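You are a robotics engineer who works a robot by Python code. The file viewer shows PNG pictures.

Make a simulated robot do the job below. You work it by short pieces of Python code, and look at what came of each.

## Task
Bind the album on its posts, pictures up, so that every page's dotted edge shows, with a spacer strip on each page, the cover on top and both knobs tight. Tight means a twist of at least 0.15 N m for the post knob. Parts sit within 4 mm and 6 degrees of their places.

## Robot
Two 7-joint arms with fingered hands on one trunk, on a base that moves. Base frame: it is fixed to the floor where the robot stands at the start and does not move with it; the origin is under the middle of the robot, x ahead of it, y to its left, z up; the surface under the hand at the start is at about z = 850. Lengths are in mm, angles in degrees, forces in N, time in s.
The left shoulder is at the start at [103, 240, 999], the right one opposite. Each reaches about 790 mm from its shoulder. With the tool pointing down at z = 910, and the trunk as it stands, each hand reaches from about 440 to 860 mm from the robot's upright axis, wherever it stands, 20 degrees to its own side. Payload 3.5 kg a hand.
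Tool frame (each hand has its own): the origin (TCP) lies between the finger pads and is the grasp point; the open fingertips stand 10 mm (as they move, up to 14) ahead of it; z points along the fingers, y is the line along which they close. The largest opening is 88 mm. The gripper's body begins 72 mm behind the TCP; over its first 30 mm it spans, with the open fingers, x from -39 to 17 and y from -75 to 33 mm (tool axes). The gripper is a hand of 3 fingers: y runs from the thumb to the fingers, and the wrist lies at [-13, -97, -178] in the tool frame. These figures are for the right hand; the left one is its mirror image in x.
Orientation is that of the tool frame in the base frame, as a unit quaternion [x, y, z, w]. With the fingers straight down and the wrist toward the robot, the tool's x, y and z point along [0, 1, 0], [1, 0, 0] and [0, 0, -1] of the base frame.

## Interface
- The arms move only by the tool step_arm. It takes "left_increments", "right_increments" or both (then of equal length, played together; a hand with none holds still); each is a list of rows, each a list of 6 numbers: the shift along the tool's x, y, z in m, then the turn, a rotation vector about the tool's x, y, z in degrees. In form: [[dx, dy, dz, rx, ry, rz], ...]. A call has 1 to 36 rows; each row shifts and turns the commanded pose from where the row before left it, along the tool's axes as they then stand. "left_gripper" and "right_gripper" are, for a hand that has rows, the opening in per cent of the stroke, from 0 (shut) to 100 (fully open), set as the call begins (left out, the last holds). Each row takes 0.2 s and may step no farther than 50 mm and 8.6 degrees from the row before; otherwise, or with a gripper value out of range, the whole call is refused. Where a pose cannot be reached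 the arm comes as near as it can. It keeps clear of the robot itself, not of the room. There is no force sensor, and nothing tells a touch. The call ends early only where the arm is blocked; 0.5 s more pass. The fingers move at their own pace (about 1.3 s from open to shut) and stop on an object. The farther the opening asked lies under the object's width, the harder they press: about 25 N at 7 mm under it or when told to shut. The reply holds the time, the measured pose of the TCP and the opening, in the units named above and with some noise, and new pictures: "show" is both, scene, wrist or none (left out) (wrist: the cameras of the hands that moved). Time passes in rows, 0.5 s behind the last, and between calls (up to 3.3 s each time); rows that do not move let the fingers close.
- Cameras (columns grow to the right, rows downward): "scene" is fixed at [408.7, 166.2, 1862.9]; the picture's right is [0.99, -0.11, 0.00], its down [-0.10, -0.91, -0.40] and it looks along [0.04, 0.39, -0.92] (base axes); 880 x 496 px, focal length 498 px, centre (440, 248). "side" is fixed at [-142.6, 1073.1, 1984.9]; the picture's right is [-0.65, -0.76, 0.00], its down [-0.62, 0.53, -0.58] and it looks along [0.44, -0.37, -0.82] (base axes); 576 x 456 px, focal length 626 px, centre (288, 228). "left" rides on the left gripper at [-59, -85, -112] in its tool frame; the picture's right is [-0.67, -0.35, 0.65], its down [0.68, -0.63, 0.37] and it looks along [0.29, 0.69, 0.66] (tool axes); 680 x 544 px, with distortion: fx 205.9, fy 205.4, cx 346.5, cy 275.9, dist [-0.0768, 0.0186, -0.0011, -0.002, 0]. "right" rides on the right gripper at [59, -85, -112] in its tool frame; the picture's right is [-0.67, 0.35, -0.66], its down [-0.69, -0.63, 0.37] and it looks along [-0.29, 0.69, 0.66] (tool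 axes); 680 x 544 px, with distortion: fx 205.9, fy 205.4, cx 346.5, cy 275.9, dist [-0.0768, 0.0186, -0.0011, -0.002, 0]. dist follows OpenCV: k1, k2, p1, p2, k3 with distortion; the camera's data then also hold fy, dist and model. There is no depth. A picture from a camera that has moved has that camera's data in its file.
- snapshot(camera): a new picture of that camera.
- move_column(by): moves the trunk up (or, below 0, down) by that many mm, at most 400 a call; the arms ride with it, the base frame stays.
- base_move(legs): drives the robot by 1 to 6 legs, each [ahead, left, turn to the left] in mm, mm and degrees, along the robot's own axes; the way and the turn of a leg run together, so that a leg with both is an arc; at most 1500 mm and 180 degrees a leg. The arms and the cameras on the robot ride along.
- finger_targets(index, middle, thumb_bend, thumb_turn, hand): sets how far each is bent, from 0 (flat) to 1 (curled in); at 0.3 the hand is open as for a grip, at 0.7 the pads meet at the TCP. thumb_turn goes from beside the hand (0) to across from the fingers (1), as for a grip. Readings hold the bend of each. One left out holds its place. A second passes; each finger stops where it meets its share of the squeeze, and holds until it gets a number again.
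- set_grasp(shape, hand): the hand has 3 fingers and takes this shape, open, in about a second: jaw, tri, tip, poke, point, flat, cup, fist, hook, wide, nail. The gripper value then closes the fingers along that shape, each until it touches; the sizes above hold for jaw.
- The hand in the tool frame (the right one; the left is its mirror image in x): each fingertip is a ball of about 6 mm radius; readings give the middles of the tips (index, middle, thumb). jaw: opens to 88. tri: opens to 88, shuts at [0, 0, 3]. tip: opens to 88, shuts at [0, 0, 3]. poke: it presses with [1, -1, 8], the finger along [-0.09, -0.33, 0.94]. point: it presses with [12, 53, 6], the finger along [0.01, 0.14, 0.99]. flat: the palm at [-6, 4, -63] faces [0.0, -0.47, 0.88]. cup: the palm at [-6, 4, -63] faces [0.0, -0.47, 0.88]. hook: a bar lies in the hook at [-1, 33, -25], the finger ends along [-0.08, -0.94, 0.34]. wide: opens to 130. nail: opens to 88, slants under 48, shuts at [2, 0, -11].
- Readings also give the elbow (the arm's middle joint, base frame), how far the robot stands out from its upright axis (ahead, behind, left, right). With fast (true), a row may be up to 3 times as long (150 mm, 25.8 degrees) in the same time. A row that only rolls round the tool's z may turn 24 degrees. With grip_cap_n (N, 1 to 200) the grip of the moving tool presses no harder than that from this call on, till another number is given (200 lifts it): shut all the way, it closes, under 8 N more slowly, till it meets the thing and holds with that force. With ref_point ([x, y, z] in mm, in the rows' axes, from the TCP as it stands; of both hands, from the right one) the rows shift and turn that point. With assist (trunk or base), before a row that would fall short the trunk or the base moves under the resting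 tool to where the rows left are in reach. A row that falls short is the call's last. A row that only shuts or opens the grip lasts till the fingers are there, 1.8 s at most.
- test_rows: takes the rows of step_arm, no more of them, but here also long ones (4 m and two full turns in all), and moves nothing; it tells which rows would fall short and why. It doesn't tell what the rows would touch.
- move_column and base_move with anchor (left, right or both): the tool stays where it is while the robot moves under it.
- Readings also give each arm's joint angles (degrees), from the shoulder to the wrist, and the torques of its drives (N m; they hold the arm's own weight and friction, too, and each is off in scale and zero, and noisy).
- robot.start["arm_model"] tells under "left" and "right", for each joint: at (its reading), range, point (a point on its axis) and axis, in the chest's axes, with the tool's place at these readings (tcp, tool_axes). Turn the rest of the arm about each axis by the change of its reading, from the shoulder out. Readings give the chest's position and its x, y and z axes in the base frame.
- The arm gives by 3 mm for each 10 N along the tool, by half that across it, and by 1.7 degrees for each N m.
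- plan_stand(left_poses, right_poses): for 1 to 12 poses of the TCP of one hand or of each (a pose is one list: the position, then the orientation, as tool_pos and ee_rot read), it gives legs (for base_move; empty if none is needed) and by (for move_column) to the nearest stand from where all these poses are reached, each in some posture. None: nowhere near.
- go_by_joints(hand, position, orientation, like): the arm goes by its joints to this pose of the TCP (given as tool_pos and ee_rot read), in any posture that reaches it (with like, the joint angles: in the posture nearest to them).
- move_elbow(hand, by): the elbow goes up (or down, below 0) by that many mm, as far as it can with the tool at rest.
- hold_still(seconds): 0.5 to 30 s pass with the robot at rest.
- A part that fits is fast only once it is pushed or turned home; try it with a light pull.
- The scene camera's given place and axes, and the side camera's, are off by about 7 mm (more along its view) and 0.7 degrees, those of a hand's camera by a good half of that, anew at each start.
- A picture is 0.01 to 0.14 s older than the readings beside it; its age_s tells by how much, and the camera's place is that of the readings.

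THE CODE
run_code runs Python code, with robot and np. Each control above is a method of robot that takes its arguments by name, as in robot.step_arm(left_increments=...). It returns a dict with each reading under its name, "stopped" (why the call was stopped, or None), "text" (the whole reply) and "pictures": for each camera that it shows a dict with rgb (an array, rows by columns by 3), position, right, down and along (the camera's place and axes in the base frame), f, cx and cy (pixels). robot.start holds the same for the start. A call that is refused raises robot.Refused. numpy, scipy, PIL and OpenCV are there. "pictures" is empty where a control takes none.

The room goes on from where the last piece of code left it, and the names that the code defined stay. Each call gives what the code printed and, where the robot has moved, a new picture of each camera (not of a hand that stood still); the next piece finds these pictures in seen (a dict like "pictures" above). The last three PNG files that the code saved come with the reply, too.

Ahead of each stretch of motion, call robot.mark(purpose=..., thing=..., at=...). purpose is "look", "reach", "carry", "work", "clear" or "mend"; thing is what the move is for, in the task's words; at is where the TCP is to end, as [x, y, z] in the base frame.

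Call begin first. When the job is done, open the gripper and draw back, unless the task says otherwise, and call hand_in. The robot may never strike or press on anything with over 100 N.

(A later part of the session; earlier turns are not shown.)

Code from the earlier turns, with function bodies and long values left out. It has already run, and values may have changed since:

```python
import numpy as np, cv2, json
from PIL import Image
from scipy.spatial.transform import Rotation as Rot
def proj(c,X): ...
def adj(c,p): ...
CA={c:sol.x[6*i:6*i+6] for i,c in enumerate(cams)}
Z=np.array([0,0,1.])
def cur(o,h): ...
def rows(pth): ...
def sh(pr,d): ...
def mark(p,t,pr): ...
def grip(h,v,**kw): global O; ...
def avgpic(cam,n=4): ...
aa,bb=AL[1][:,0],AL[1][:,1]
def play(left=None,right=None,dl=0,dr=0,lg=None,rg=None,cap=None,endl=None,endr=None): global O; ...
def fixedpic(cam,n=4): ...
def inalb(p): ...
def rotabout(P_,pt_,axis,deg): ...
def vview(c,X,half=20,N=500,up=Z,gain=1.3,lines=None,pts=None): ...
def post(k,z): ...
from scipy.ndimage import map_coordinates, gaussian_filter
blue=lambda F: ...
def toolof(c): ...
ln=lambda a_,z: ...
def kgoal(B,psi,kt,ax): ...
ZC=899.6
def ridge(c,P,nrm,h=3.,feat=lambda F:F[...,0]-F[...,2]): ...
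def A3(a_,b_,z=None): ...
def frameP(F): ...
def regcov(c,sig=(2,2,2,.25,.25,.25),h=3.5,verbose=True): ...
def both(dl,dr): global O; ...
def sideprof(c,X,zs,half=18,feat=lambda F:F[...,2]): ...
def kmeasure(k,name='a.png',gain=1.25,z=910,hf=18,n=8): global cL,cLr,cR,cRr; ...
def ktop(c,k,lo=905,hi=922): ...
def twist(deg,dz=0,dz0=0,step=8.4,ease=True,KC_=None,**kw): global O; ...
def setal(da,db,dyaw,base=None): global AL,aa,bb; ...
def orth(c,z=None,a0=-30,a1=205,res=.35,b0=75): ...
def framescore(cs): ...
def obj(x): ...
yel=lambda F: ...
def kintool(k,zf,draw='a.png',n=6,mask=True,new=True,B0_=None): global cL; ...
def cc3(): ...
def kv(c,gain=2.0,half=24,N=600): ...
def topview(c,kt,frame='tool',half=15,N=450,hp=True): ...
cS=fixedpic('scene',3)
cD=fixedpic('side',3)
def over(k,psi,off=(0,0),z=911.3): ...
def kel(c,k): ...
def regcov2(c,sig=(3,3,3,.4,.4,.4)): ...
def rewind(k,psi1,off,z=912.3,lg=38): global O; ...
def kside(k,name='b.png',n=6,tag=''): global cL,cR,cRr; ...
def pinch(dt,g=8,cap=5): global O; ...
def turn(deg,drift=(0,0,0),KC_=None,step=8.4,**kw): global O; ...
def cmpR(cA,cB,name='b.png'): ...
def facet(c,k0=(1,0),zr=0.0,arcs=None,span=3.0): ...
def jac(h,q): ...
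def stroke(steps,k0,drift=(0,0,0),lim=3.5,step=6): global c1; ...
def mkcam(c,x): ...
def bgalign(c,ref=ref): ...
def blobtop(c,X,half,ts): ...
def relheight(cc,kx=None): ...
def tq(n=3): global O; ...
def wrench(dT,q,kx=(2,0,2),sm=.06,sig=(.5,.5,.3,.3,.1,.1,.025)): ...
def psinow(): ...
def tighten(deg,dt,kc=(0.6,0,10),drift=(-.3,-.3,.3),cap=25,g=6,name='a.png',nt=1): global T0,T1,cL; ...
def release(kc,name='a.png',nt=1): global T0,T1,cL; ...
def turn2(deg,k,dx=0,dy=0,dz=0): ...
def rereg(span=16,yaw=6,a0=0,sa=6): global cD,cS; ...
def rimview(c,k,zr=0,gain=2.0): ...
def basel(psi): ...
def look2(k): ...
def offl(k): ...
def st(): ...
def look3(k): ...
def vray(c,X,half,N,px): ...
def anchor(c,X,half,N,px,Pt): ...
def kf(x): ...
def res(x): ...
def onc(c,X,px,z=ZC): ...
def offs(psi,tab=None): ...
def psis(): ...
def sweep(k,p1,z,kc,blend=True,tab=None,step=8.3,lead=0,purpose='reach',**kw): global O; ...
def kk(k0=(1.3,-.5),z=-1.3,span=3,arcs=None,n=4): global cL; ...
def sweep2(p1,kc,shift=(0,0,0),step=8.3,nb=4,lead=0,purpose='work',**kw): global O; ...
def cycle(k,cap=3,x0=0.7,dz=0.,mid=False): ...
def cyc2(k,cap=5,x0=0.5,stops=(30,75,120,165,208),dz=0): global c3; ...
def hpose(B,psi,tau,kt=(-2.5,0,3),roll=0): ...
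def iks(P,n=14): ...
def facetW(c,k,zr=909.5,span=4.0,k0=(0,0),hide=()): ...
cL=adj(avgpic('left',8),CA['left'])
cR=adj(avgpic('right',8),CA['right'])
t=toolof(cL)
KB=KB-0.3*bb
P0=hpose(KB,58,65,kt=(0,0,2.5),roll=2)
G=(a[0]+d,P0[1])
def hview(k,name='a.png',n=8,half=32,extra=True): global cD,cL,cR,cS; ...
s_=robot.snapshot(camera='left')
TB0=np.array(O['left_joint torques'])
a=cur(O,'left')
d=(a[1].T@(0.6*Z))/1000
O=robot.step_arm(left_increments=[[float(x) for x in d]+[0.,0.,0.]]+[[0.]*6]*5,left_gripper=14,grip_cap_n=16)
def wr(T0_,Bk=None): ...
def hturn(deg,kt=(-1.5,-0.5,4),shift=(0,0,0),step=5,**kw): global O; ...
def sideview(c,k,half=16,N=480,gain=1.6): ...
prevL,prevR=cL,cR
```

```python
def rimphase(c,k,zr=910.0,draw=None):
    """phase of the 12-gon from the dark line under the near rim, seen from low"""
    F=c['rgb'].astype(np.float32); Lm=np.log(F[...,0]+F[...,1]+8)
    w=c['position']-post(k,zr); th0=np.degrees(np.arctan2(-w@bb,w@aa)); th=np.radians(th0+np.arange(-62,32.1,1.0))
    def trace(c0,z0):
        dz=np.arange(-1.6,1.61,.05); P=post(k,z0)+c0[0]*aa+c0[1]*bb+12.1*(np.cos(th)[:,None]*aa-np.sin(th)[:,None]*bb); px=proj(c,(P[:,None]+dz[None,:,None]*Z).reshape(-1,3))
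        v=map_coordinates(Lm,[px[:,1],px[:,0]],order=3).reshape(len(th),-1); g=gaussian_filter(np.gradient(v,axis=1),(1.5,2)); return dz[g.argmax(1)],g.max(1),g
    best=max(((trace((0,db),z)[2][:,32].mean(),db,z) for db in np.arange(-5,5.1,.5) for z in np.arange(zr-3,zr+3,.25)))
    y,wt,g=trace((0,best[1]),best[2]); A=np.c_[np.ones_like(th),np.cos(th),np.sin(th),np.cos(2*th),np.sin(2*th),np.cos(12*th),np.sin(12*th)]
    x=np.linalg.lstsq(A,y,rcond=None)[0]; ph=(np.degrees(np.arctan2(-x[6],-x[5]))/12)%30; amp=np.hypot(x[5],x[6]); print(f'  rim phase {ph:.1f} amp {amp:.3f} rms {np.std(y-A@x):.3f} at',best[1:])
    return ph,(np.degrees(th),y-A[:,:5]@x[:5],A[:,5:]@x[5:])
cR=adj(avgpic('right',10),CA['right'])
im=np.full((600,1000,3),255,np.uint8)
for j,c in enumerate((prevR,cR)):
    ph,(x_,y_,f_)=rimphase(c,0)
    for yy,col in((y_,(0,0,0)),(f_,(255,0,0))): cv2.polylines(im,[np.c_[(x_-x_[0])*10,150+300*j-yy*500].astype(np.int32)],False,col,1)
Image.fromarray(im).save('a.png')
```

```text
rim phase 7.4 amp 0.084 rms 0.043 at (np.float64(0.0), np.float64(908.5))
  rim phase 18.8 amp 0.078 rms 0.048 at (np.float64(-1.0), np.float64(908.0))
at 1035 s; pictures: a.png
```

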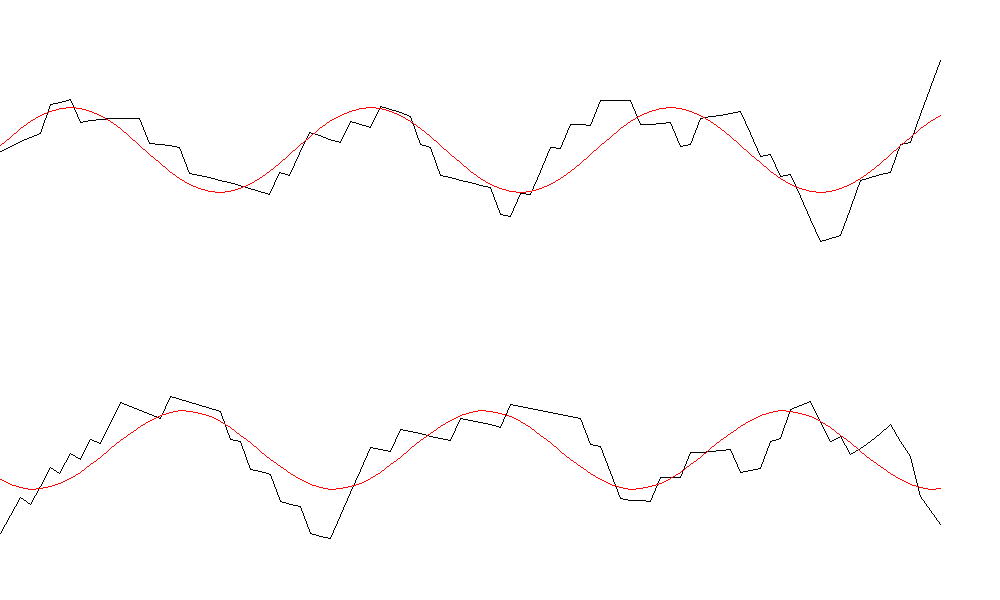

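```python
PH=[18.8]
def hstep(deg,k,**kw):
    global cR
    tp=np.array(O['left_fingertips']); hturn(deg,kt=(tp[0]+tp[2])/2,**kw); cR=adj(avgpic('right',6),CA['right']); ph=rimphase(cR,k)[0]; d=(ph-PH[-1]+7)%30-7; PH.append(PH[-1]+d); tp=np.array(O['left_fingertips'])
    print(f'  knob moved {d:.1f} of {deg}; tips apart {np.linalg.norm(tp[0]-tp[2]):.1f}'); wr(TB0); return d,np.linalg.norm(tp[0]-tp[2])
for j in range(2):
    d,w_=hstep(13,0)
    if w_<28.5: break
hview(0)
```

```text
None psi 86.8
1036.5 [[1.3, 17.4, 4.1], [6.8, -3.2, -49.3], [-1.1, -15.5, 3.0]] [0.59, 1.0, 0.62, 1.0] 17.7 [9.95, 5.11, 7.35, 0.3, 1.23, 0.5, -0.01] [-1.1, -42.2, 907.4]
  rim phase 6.3 amp 0.098 rms 0.051 at (np.float64(-0.5), np.float64(908.0))
  knob moved 17.5 of 13; tips apart 33.0
  hand pushes: along 2.6 y 0.6 up 4.3 | cw twist -0.076 dT [ 4.59 -1.32  1.86  0.63  0.84  0.39 -0.06] resid [ 3.07 -0.9   0.46  0.12 -0.15  0.03  0.03]
None psi 99.3
1037.6 [[-0.9, 19.1, 4.2], [6.8, -3.2, -49.3], [-3.3, -15.8, 2.6]] [0.57, 1.0, 0.62, 1.0] 19.3 [8.25, 4.36, 4.56, 0.77, -0.59, 0.07, 0.09] [0.2, -40.7, 909.0]
  rim phase 13.8 amp 0.077 rms 0.042 at (np.float64(-2.0), np.float64(908.5))
  knob moved 7.5 of 13; tips apart 35.0
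  hand pushes: along 0.1 y 1.4 up -3.8 | cw twist 0.477 dT [ 2.89 -2.07 -0.93  1.1  -0.98 -0.04  0.04] resid [ 4.09 -1.27  0.23  0.2  -0.17  0.04  0.03]
  tips [[1.6, -59.7, 906.6], [4.9, -24.8, 906.2]] mid [3.2, -42.2, 906.4]
at 1038 s; pictures: scene, left, side, a.png
```

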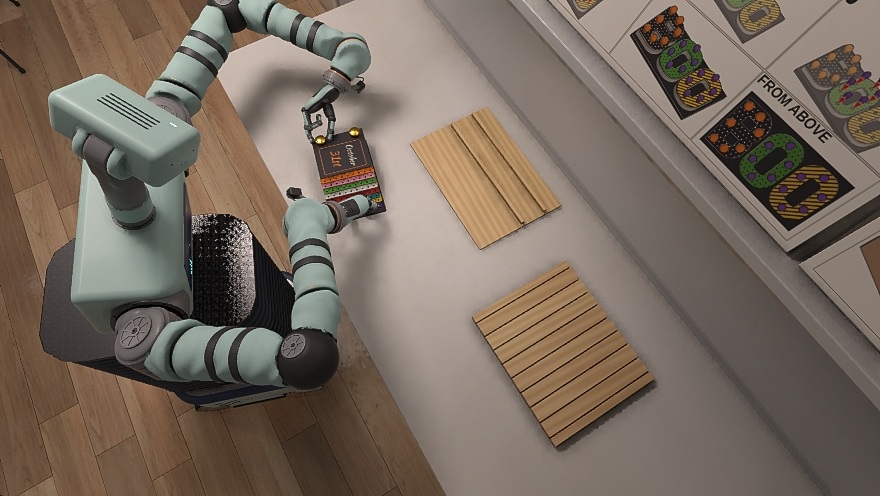

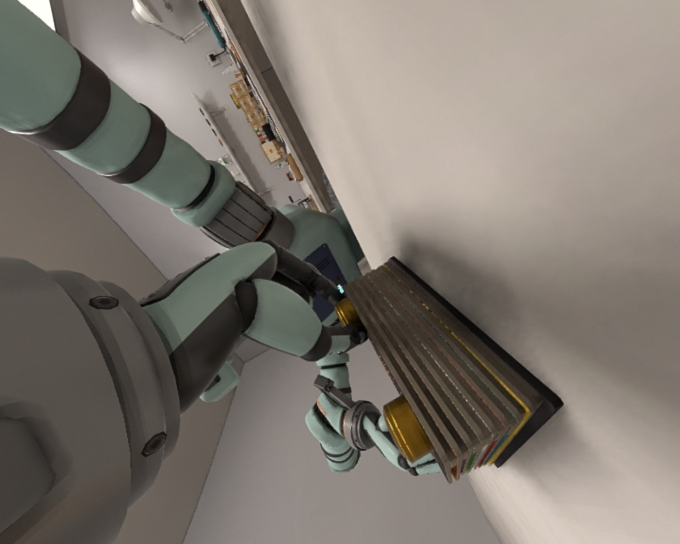

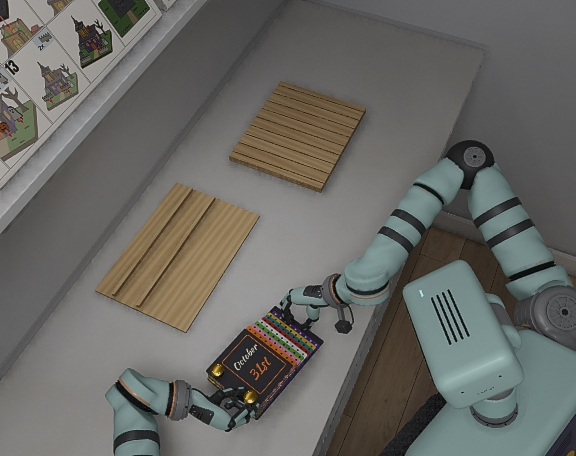

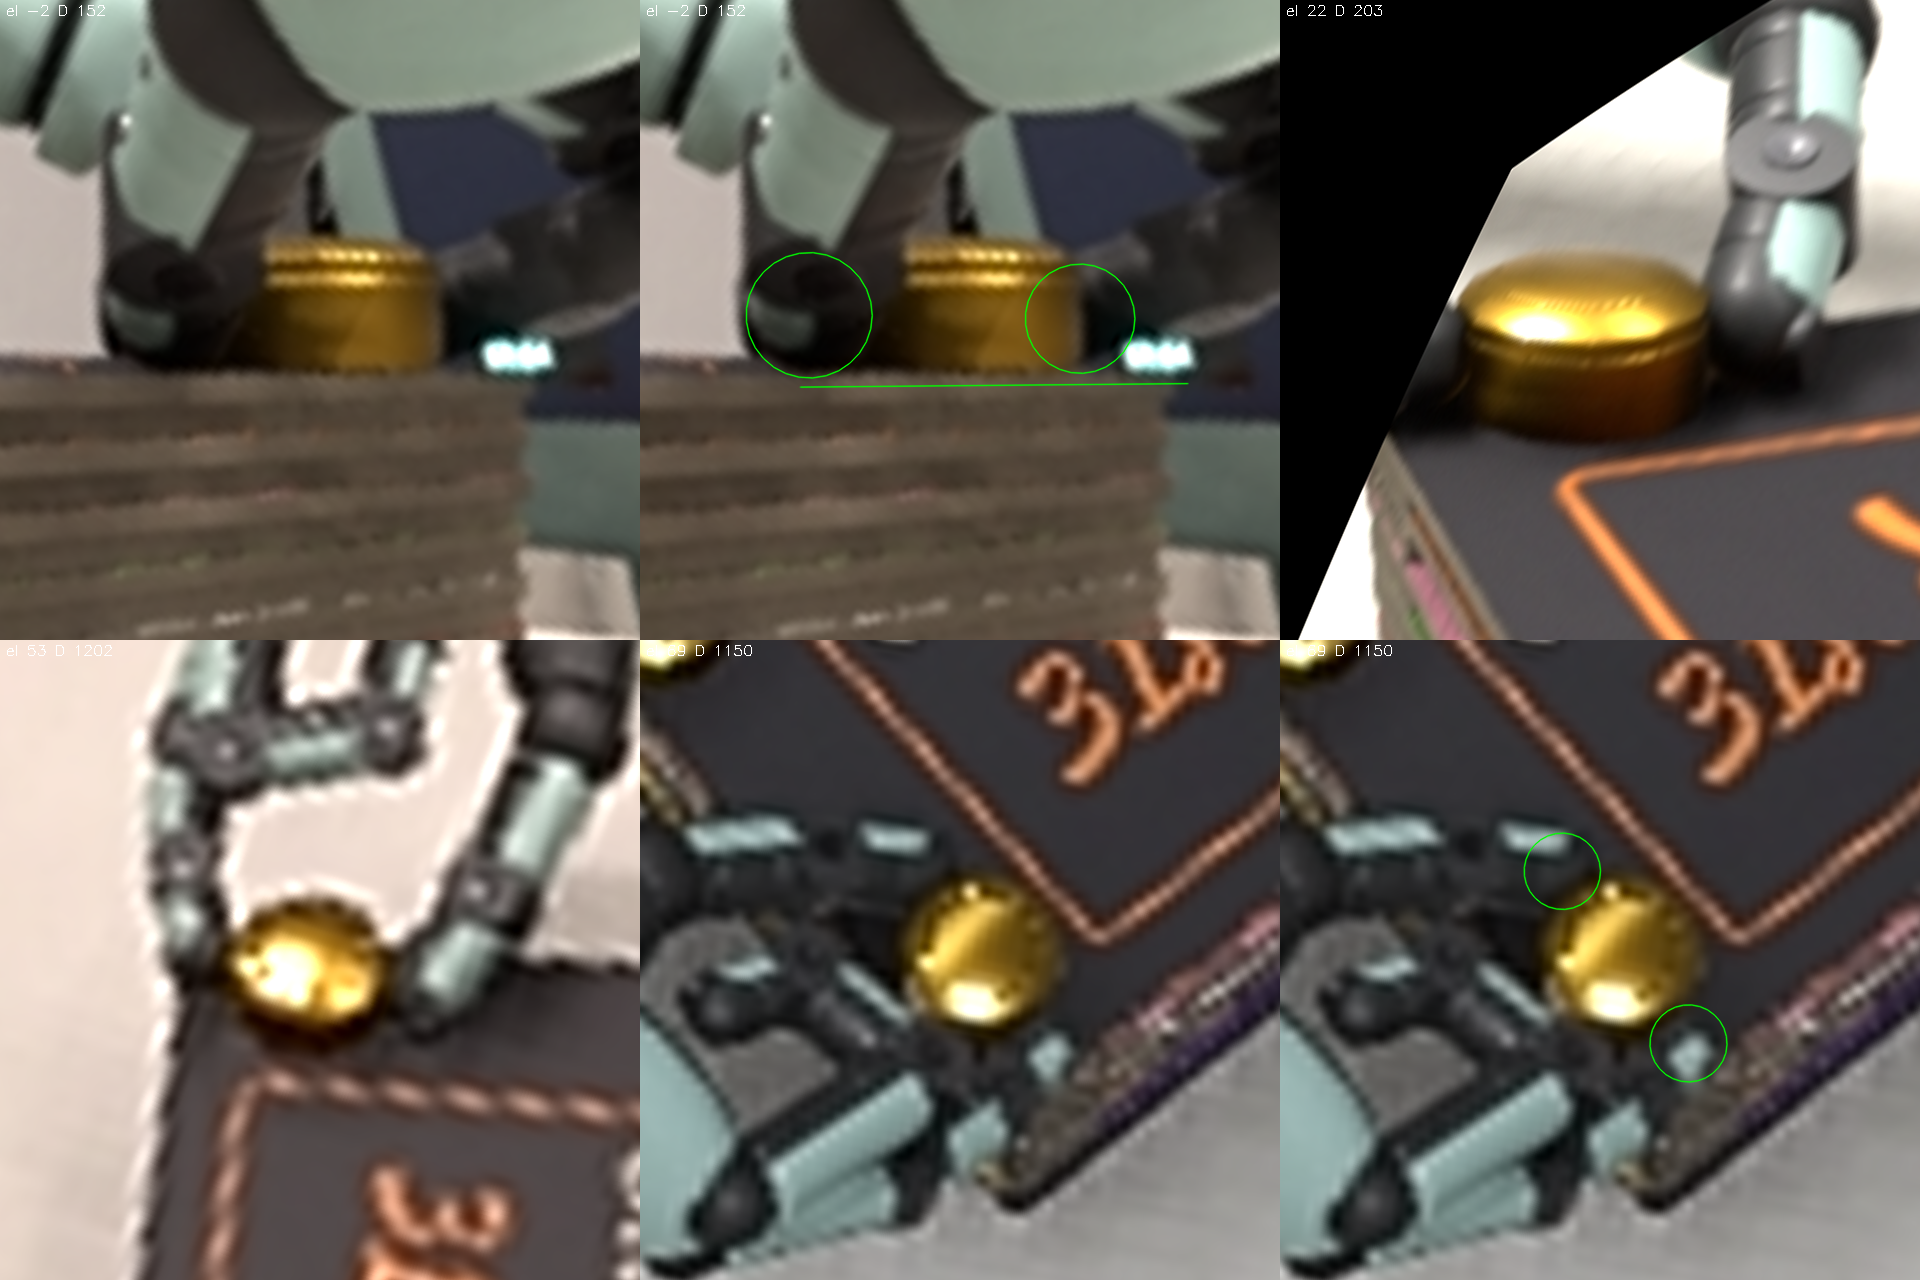

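```python
d,w_=hstep(13,0,shift=-0.6*Z); hview(0,extra=False)
```

```text
None psi 112.6
1038.7 [[-2.1, 18.9, 4.7], [6.8, -3.2, -49.3], [-3.8, -15.8, 2.6]] [0.57, 1.0, 0.62, 0.99] 19.7 [9.9, 4.04, 4.5, -0.07, -0.68, -0.44, 0.04] [0.4, -38.8, 910.8]
  rim phase 29.0 amp 0.098 rms 0.038 at (np.float64(-0.5), np.float64(907.75))
  knob moved 15.2 of 13; tips apart 34.8
  hand pushes: along -0.8 y -2.2 up -3.5 | cw twist 0.636 dT [ 4.54 -2.39 -0.99  0.26 -1.07 -0.55 -0.01] resid [ 5.26 -1.7  -0.26  0.31 -0.19  0.07  0.04]
  tips [[-3.3, -58.0, 905.6], [7.6, -25.0, 906.0]] mid [2.1, -41.5, 905.8]
at 1039 s; pictures: scene, left, side, a.png
```

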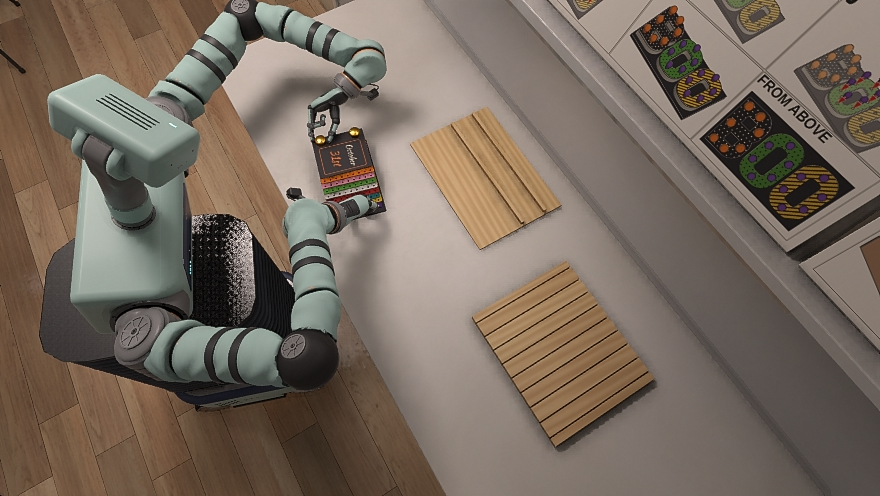

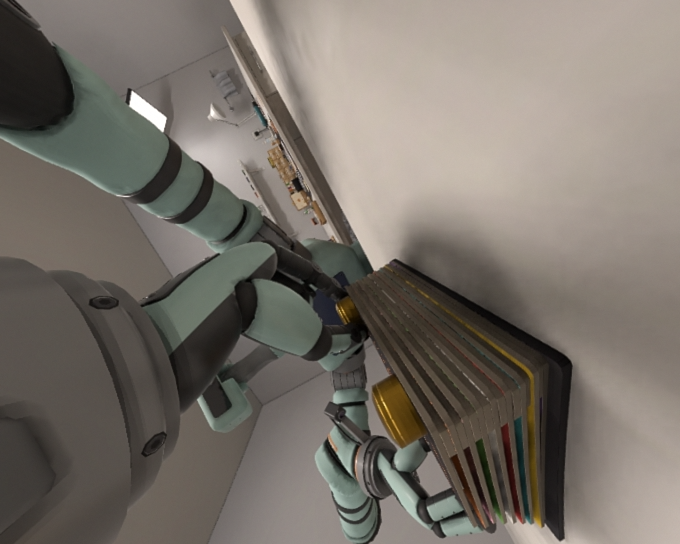

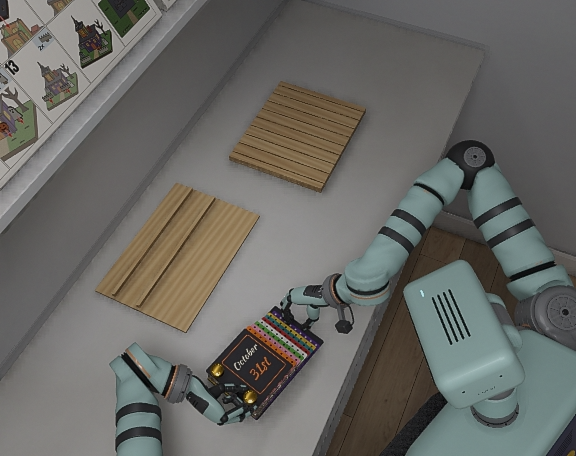

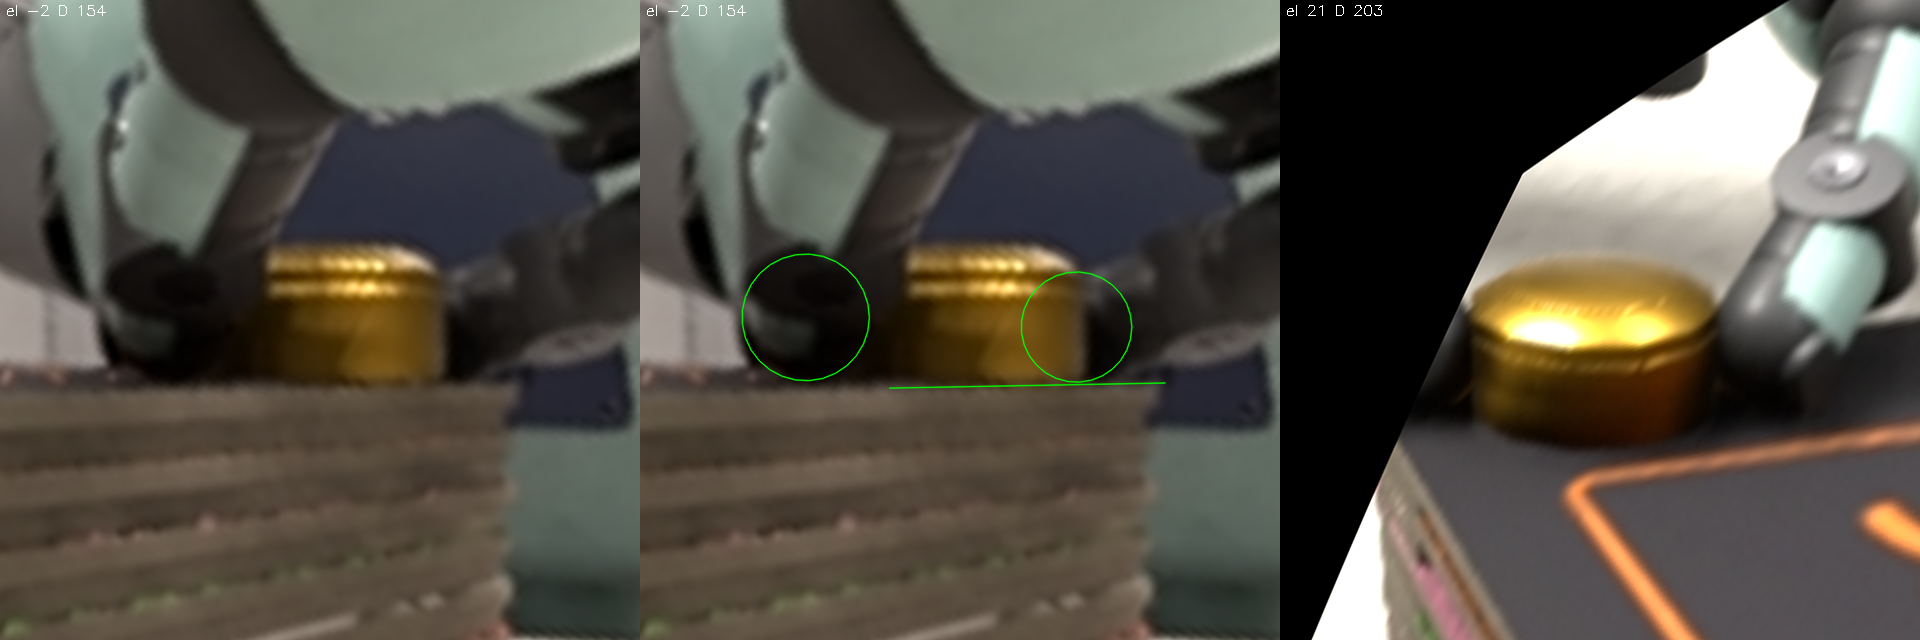

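```python
def hrelease(k,psi1,B=None,tau=65,zc=907.3):
    global O,TB0,cL1,cL0
    T1=np.array(O['left_joint torques']); cL1=adj(avgpic('left',6),CA['left']); mark('clear','knob',cur(O,'left')); grip('left',42); T0_=np.array(O['left_joint torques']); cL0=adj(avgpic('left',6),CA['left'])
    O['left_joint torques']=T1.tolist(); wr(T0_); O['left_joint torques']=T0_.tolist()
    a=cur(O,'left'); print('  released tcp',inalb(a[0]))
    if psi1 is None: return
    p0=psinow(); n=int(np.ceil(abs(p0-psi1)/7.5))+1; w=np.ones(n); w[0]=w[-1]=.5; f=np.r_[0,np.cumsum(w)/w.sum()]
    Pn=lambda p,z:hpose(np.r_[B[:2],z],p,tau,kt=(0,0,2.5),roll=2); d0=a[0]-Pn(p0,zc)[0]; R0=Rot.from_matrix(Pn(p0,zc)[1].T@a[1]).as_rotvec(); pp=[a]
    for x in f[1:]:
        P=Pn(p0+(psi1-p0)*x,zc+2.0*min(1,4*x,4*(1-x))); pp.append((P[0]+(1-x)*d0,P[1]@Rot.from_rotvec((1-x)*R0).as_matrix()))
    mark('reach','knob',pp[-1]); O=robot.step_arm(left_increments=rows(pp)); st(); TB0=np.array(O['left_joint torques'])
KB=post(0,907)+2.0*aa-2.6*bb
hrelease(0,55,KB); hview(0); cR=adj(avgpic('right',6),CA['right']); rimphase(cR,0);
```

```text
t=1039.8 None [555.82 694.35 908.2 ] open 36.3 [[0.1, 24.1, 3.4], [7.2, -2.9, -39.6], [0.4, -25.0, 2.9]] [0.53, 0.93, 0.54, 1.0]
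  hand pushes: along 0.3 y -0.7 up -5.9 | cw twist 0.373 dT [-1.35 -0.7  -1.56  0.32 -1.06 -0.84  0.  ] resid [ 0.24  0.25 -0.17  0.06  0.01 -0.02 -0.  ]
  released tcp [0.2, -40.2, 908.2]
1041.9 [[0.1, 24.1, 3.4], [7.2, -2.9, -39.6], [0.4, -25.0, 2.9]] [0.53, 0.93, 0.54, 1.0] 36.6 [5.01, 6.26, 5.19, -0.65, 0.4, 0.22, 0.04] [0.2, -44.5, 908.4]
  tips [[17.3, -61.6, 907.5], [-10.4, -21.1, 909.5]] mid [3.4, -41.4, 908.5]
  rim phase 27.1 amp 0.067 rms 0.051 at (np.float64(-1.0), np.float64(907.75))
at 1042 s; pictures: scene, left, side, a.png
```

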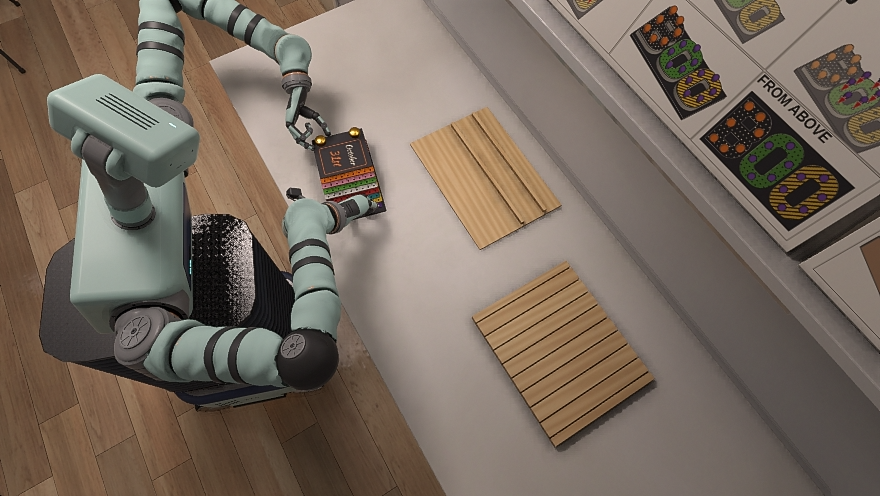

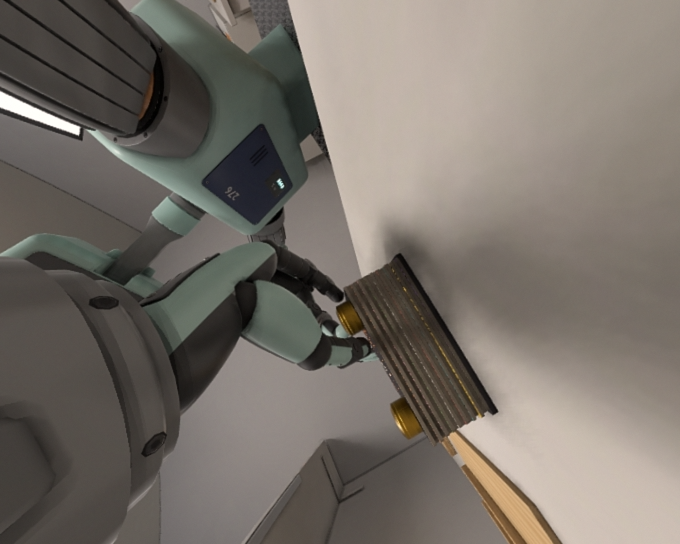

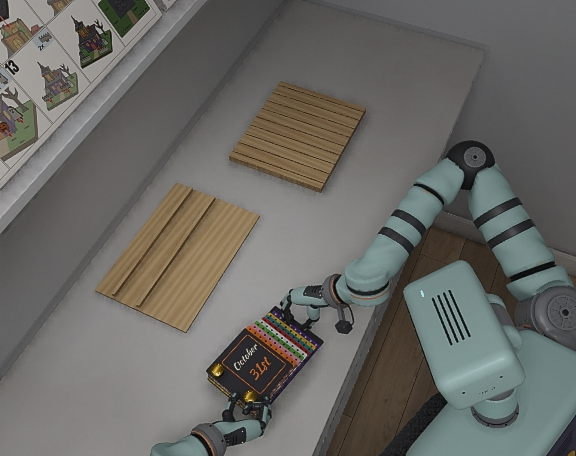

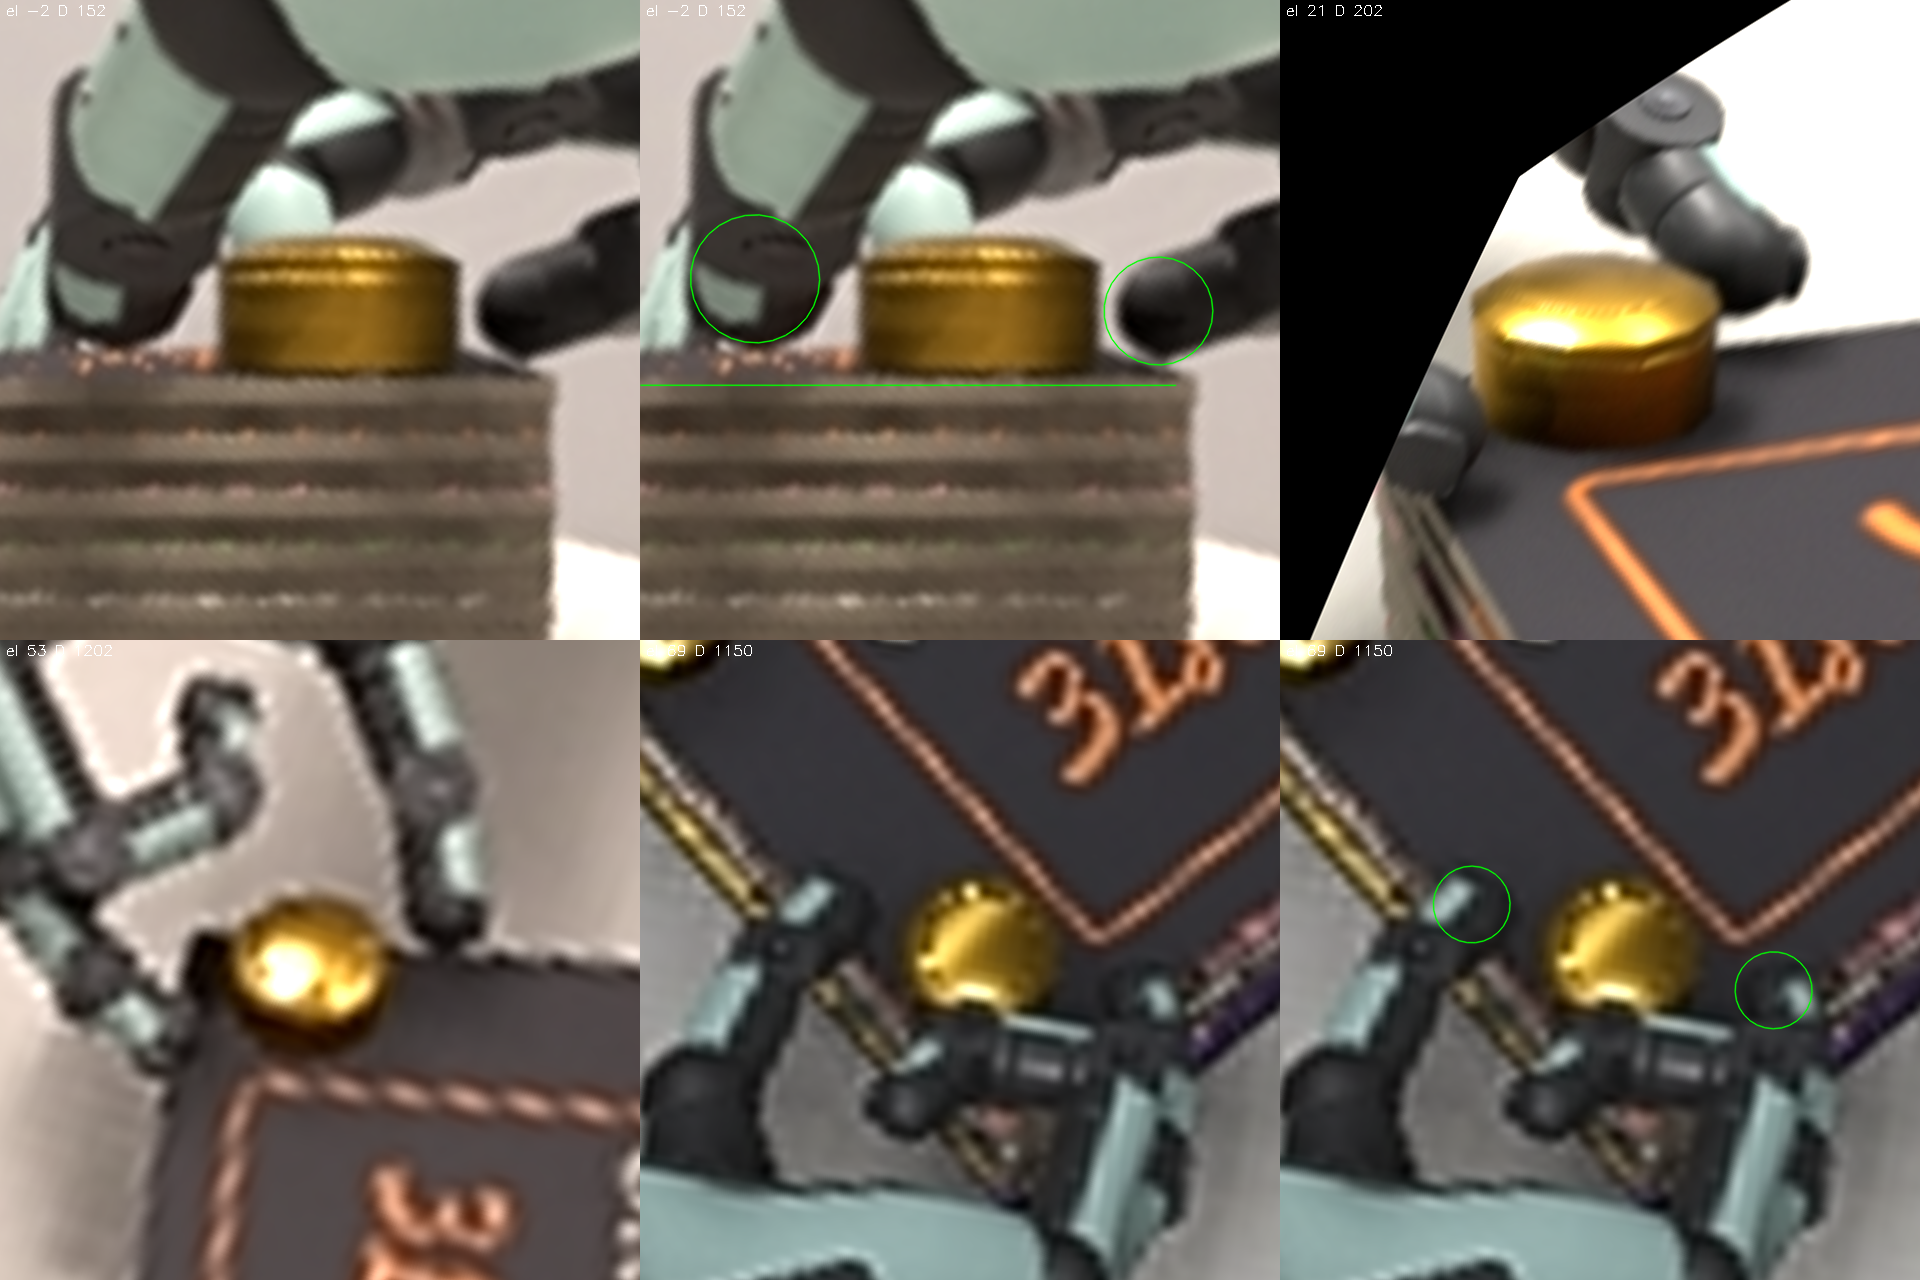

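```python
def hpinch(dw=(0,0,0),cap=16,g=14):
    global O,TB1
    a=cur(O,'left'); mark('work','knob',a); d=(a[1].T@np.array(dw,float))/1000
    O=robot.step_arm(left_increments=[[float(x) for x in d]+[0.,0.,0.]]+[[0.]*6]*5,left_gripper=g,grip_cap_n=cap); st(); wr(TB0); TB1=np.array(O['left_joint torques'])
PH=[PH[-1]-1]; hpinch(-0.6*Z)
for j in range(3):
    d,w_=hstep(19,0)
    if w_<28.5 or d<8: break
hview(0,extra=False)
```

```text
1044.2 [[-2.1, 15.6, 4.2], [7.8, -2.4, -42.3], [-1.5, -16.8, 2.5]] [0.6, 0.95, 0.62, 1.0] 18.9 [3.61, 4.91, 3.63, 0.71, -0.69, 0.29, 0.19] [0.0, -43.9, 908.3]
  hand pushes: along 0.1 y 2.2 up -7.5 | cw twist 0.235 dT [-1.4  -1.35 -1.56  1.36 -1.09  0.07  0.15] resid [ 0.86 -0.11  0.53  0.07 -0.1  -0.01  0.02]
None psi 74.3
1045.4 [[-4.1, 15.7, 3.8], [7.1, -2.0, -48.8], [-4.3, -17.1, 3.1]] [0.6, 1.0, 0.62, 0.99] 19.8 [4.03, 5.46, 2.63, 0.38, -1.77, -0.32, 0.19] [0.0, -43.2, 908.8]
  rim phase 10.8 amp 0.087 rms 0.046 at (np.float64(-1.0), np.float64(907.5))
  knob moved 12.8 of 19; tips apart 32.8
  hand pushes: along -0.5 y 0.1 up -11.0 | cw twist 0.504 dT [-0.98 -0.8  -2.56  1.03 -2.17 -0.54  0.15] resid [ 2.33  0.3   0.61  0.47 -0.14 -0.03  0.02]
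None psi 93.7
1046.5 [[-3.9, 16.5, 4.2], [7.1, -2.0, -48.8], [-4.3, -17.1, 3.1]] [0.6, 1.0, 0.62, 0.99] 19.8 [7.39, 4.85, 3.87, -0.18, -1.33, -0.3, 0.17] [-0.3, -42.8, 909.0]
  rim phase 28.4 amp 0.095 rms 0.051 at (np.float64(-1.0), np.float64(907.5))
  knob moved 17.6 of 19; tips apart 33.6
  hand pushes: along -1.5 y -0.6 up -6.7 | cw twist 0.486 dT [ 2.38 -1.41 -1.32  0.47 -1.73 -0.52  0.13] resid [ 4.42 -0.95  0.62  0.4  -0.2   0.02  0.04]
None psi 112.4
1047.7 [[-3.9, 16.5, 4.2], [7.1, -2.0, -48.8], [-4.3, -17.1, 3.1]] [0.59, 1.0, 0.62, 0.99] 19.9 [9.25, 4.22, 3.9, 0.32, -0.95, -0.29, 0.09] [-0.4, -42.1, 909.8]
  rim phase 14.7 amp 0.067 rms 0.039 at (np.float64(-1.0), np.float64(907.5))
  knob moved 16.2 of 19; tips apart 33.6
  hand pushes: along -1.3 y 0.0 up -4.7 | cw twist 0.648 dT [ 4.24 -2.04 -1.29  0.97 -1.35 -0.51  0.05] resid [ 5.59 -1.45 -0.01  0.57 -0.2   0.05  0.04]
  tips [[-2.8, -57.9, 905.2], [9.1, -26.4, 906.1]] mid [3.2, -42.2, 905.6]
at 1048 s; pictures: scene, left, side, a.png
```

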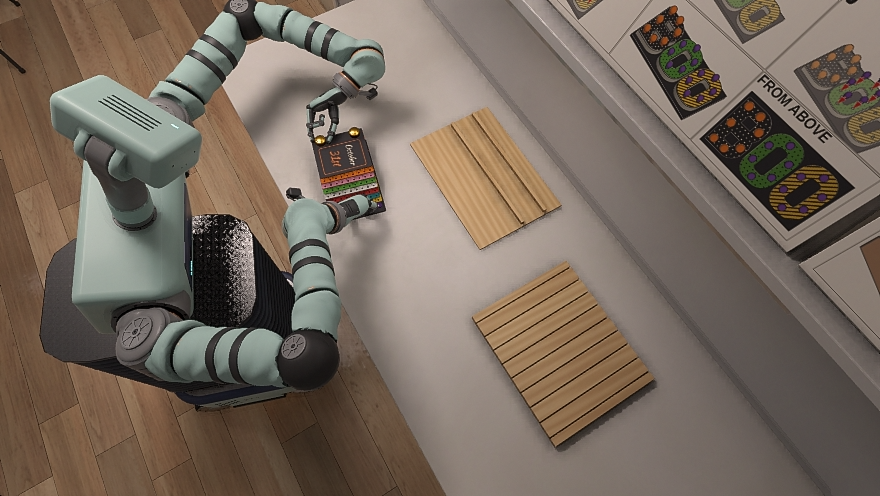

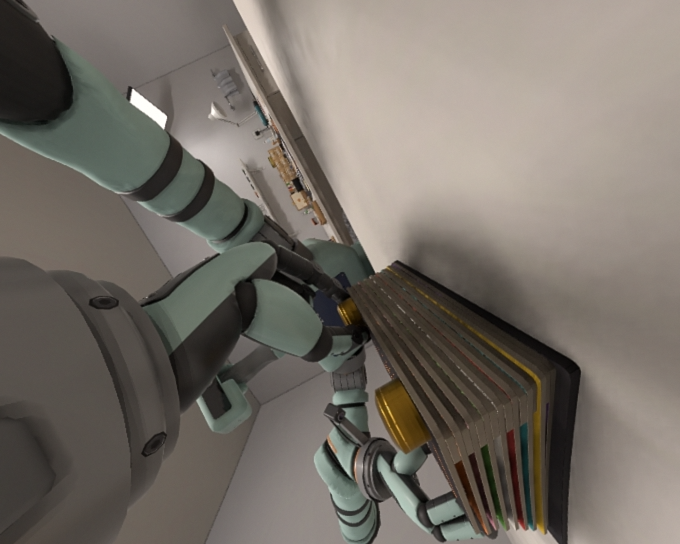

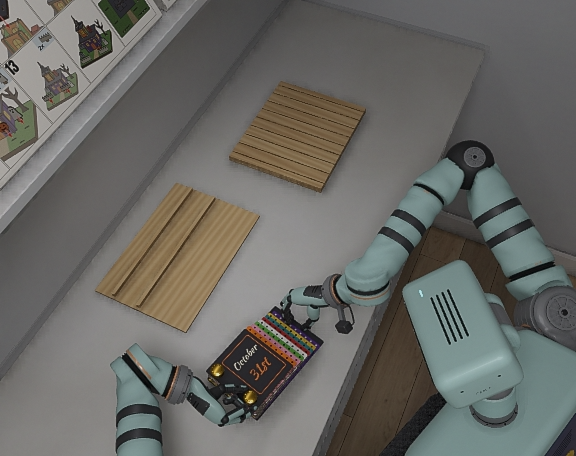

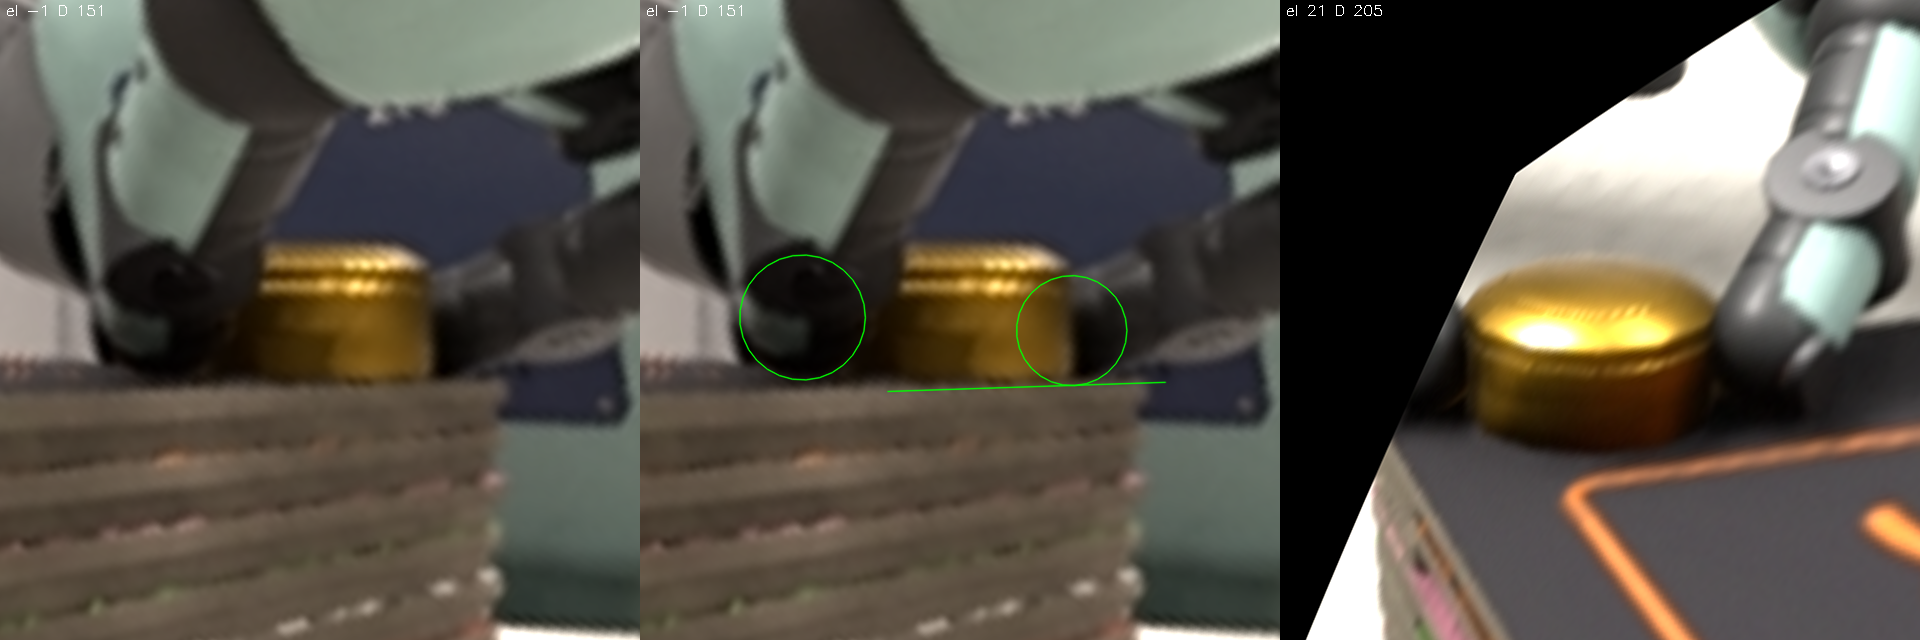

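```python
KB=post(0,907)+1.8*aa-2.8*bb
hrelease(0,55,KB,zc=907.0); cR=adj(avgpic('right',6),CA['right']); print(PH[-1]%30); rimphase(cR,0)
hview(0,name='b.png',extra=False)
hpinch()
for j in range(3):
    d,w_=hstep(19,0)
    if w_<28.5 or d<8: break
hview(0)
```

```text
t=1048.9 None [552.55 694.67 907.2 ] open 34.4 [[-0.5, 24.1, 4.3], [7.8, -3.6, -40.2], [0.1, -25.1, 4.0]] [0.53, 0.93, 0.54, 1.0]
  hand pushes: along -0.6 y 1.9 up -6.8 | cw twist 0.392 dT [-1.76 -0.52 -2.1   0.77 -1.3  -0.69  0.06] resid [ 0.43  0.15 -0.19  0.05  0.01 -0.01 -0.  ]
  released tcp [0.8, -43.5, 907.2]
1051.2 [[-0.5, 24.1, 4.3], [7.8, -3.6, -40.2], [0.1, -25.1, 4.0]] [0.53, 0.93, 0.54, 1.0] 34.3 [4.91, 6.47, 5.28, -0.19, 0.4, 0.11, 0.04] [0.3, -43.4, 907.7]
14.687250354031008
  rim phase 12.7 amp 0.059 rms 0.039 at (np.float64(-2.0), np.float64(908.0))
  tips [[16.6, -60.7, 905.1], [-10.9, -20.0, 907.4]] mid [2.9, -40.4, 906.2]
1052.9 [[-0.1, 13.4, 2.7], [6.8, -2.4, -48.0], [-2.7, -14.7, 2.4]] [0.64, 1.0, 0.62, 1.0] 18.4 [5.92, 5.89, 6.25, -0.82, 0.73, 0.18, -0.03] [0.5, -43.6, 907.2]
  hand pushes: along 0.5 y -0.6 up 2.7 | cw twist 0.031 dT [ 1.01 -0.58  0.97 -0.63  0.33  0.07 -0.07] resid [ 0.13 -0.77  0.15 -0.34 -0.02  0.04  0.01]
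None psi 74.5
1054.2 [[-3.5, 17.3, 3.9], [7.6, -2.0, -49.1], [-4.7, -17.2, 1.8]] [0.59, 1.0, 0.61, 0.99] 20.3 [5.44, 5.91, 4.33, -0.33, -0.65, 0.07, 0.04] [-1.7, -42.8, 909.3]
  rim phase 23.1 amp 0.079 rms 0.061 at (np.float64(-2.0), np.float64(908.0))
  knob moved 8.5 of 19; tips apart 34.6
  hand pushes: along -2.2 y -1.0 up -3.8 | cw twist 0.487 dT [ 0.53 -0.56 -0.95 -0.14 -1.05 -0.04  0.  ] resid [ 1.79 -0.6   0.25 -0.03 -0.09  0.02  0.02]
None psi 93.4
1055.5 [[-2.8, 17.0, 3.4], [7.6, -3.5, -48.4], [-2.8, -16.1, 2.9]] [0.6, 0.99, 0.62, 0.99] 20.8 [8.67, 2.8, 5.34, 1.25, 0.17, 0.1, -0.03] [-3.3, -41.1, 909.2]
  rim phase 27.6 amp 0.091 rms 0.054 at (np.float64(-1.5), np.float64(908.75))
  knob moved 4.5 of 19; tips apart 33.1
  hand pushes: along 4.9 y 0.9 up -2.2 | cw twist 0.384 dT [ 3.76 -3.67  0.06  1.44 -0.23 -0.01 -0.07] resid [ 3.95 -1.67  0.33 -0.01 -0.17  0.06  0.03]
  tips [[-2.3, -59.4, 903.9], [-0.7, -26.4, 905.1]] mid [-1.5, -42.9, 904.5]
at 1055 s; pictures: scene, left, side, b.png, a.png
```

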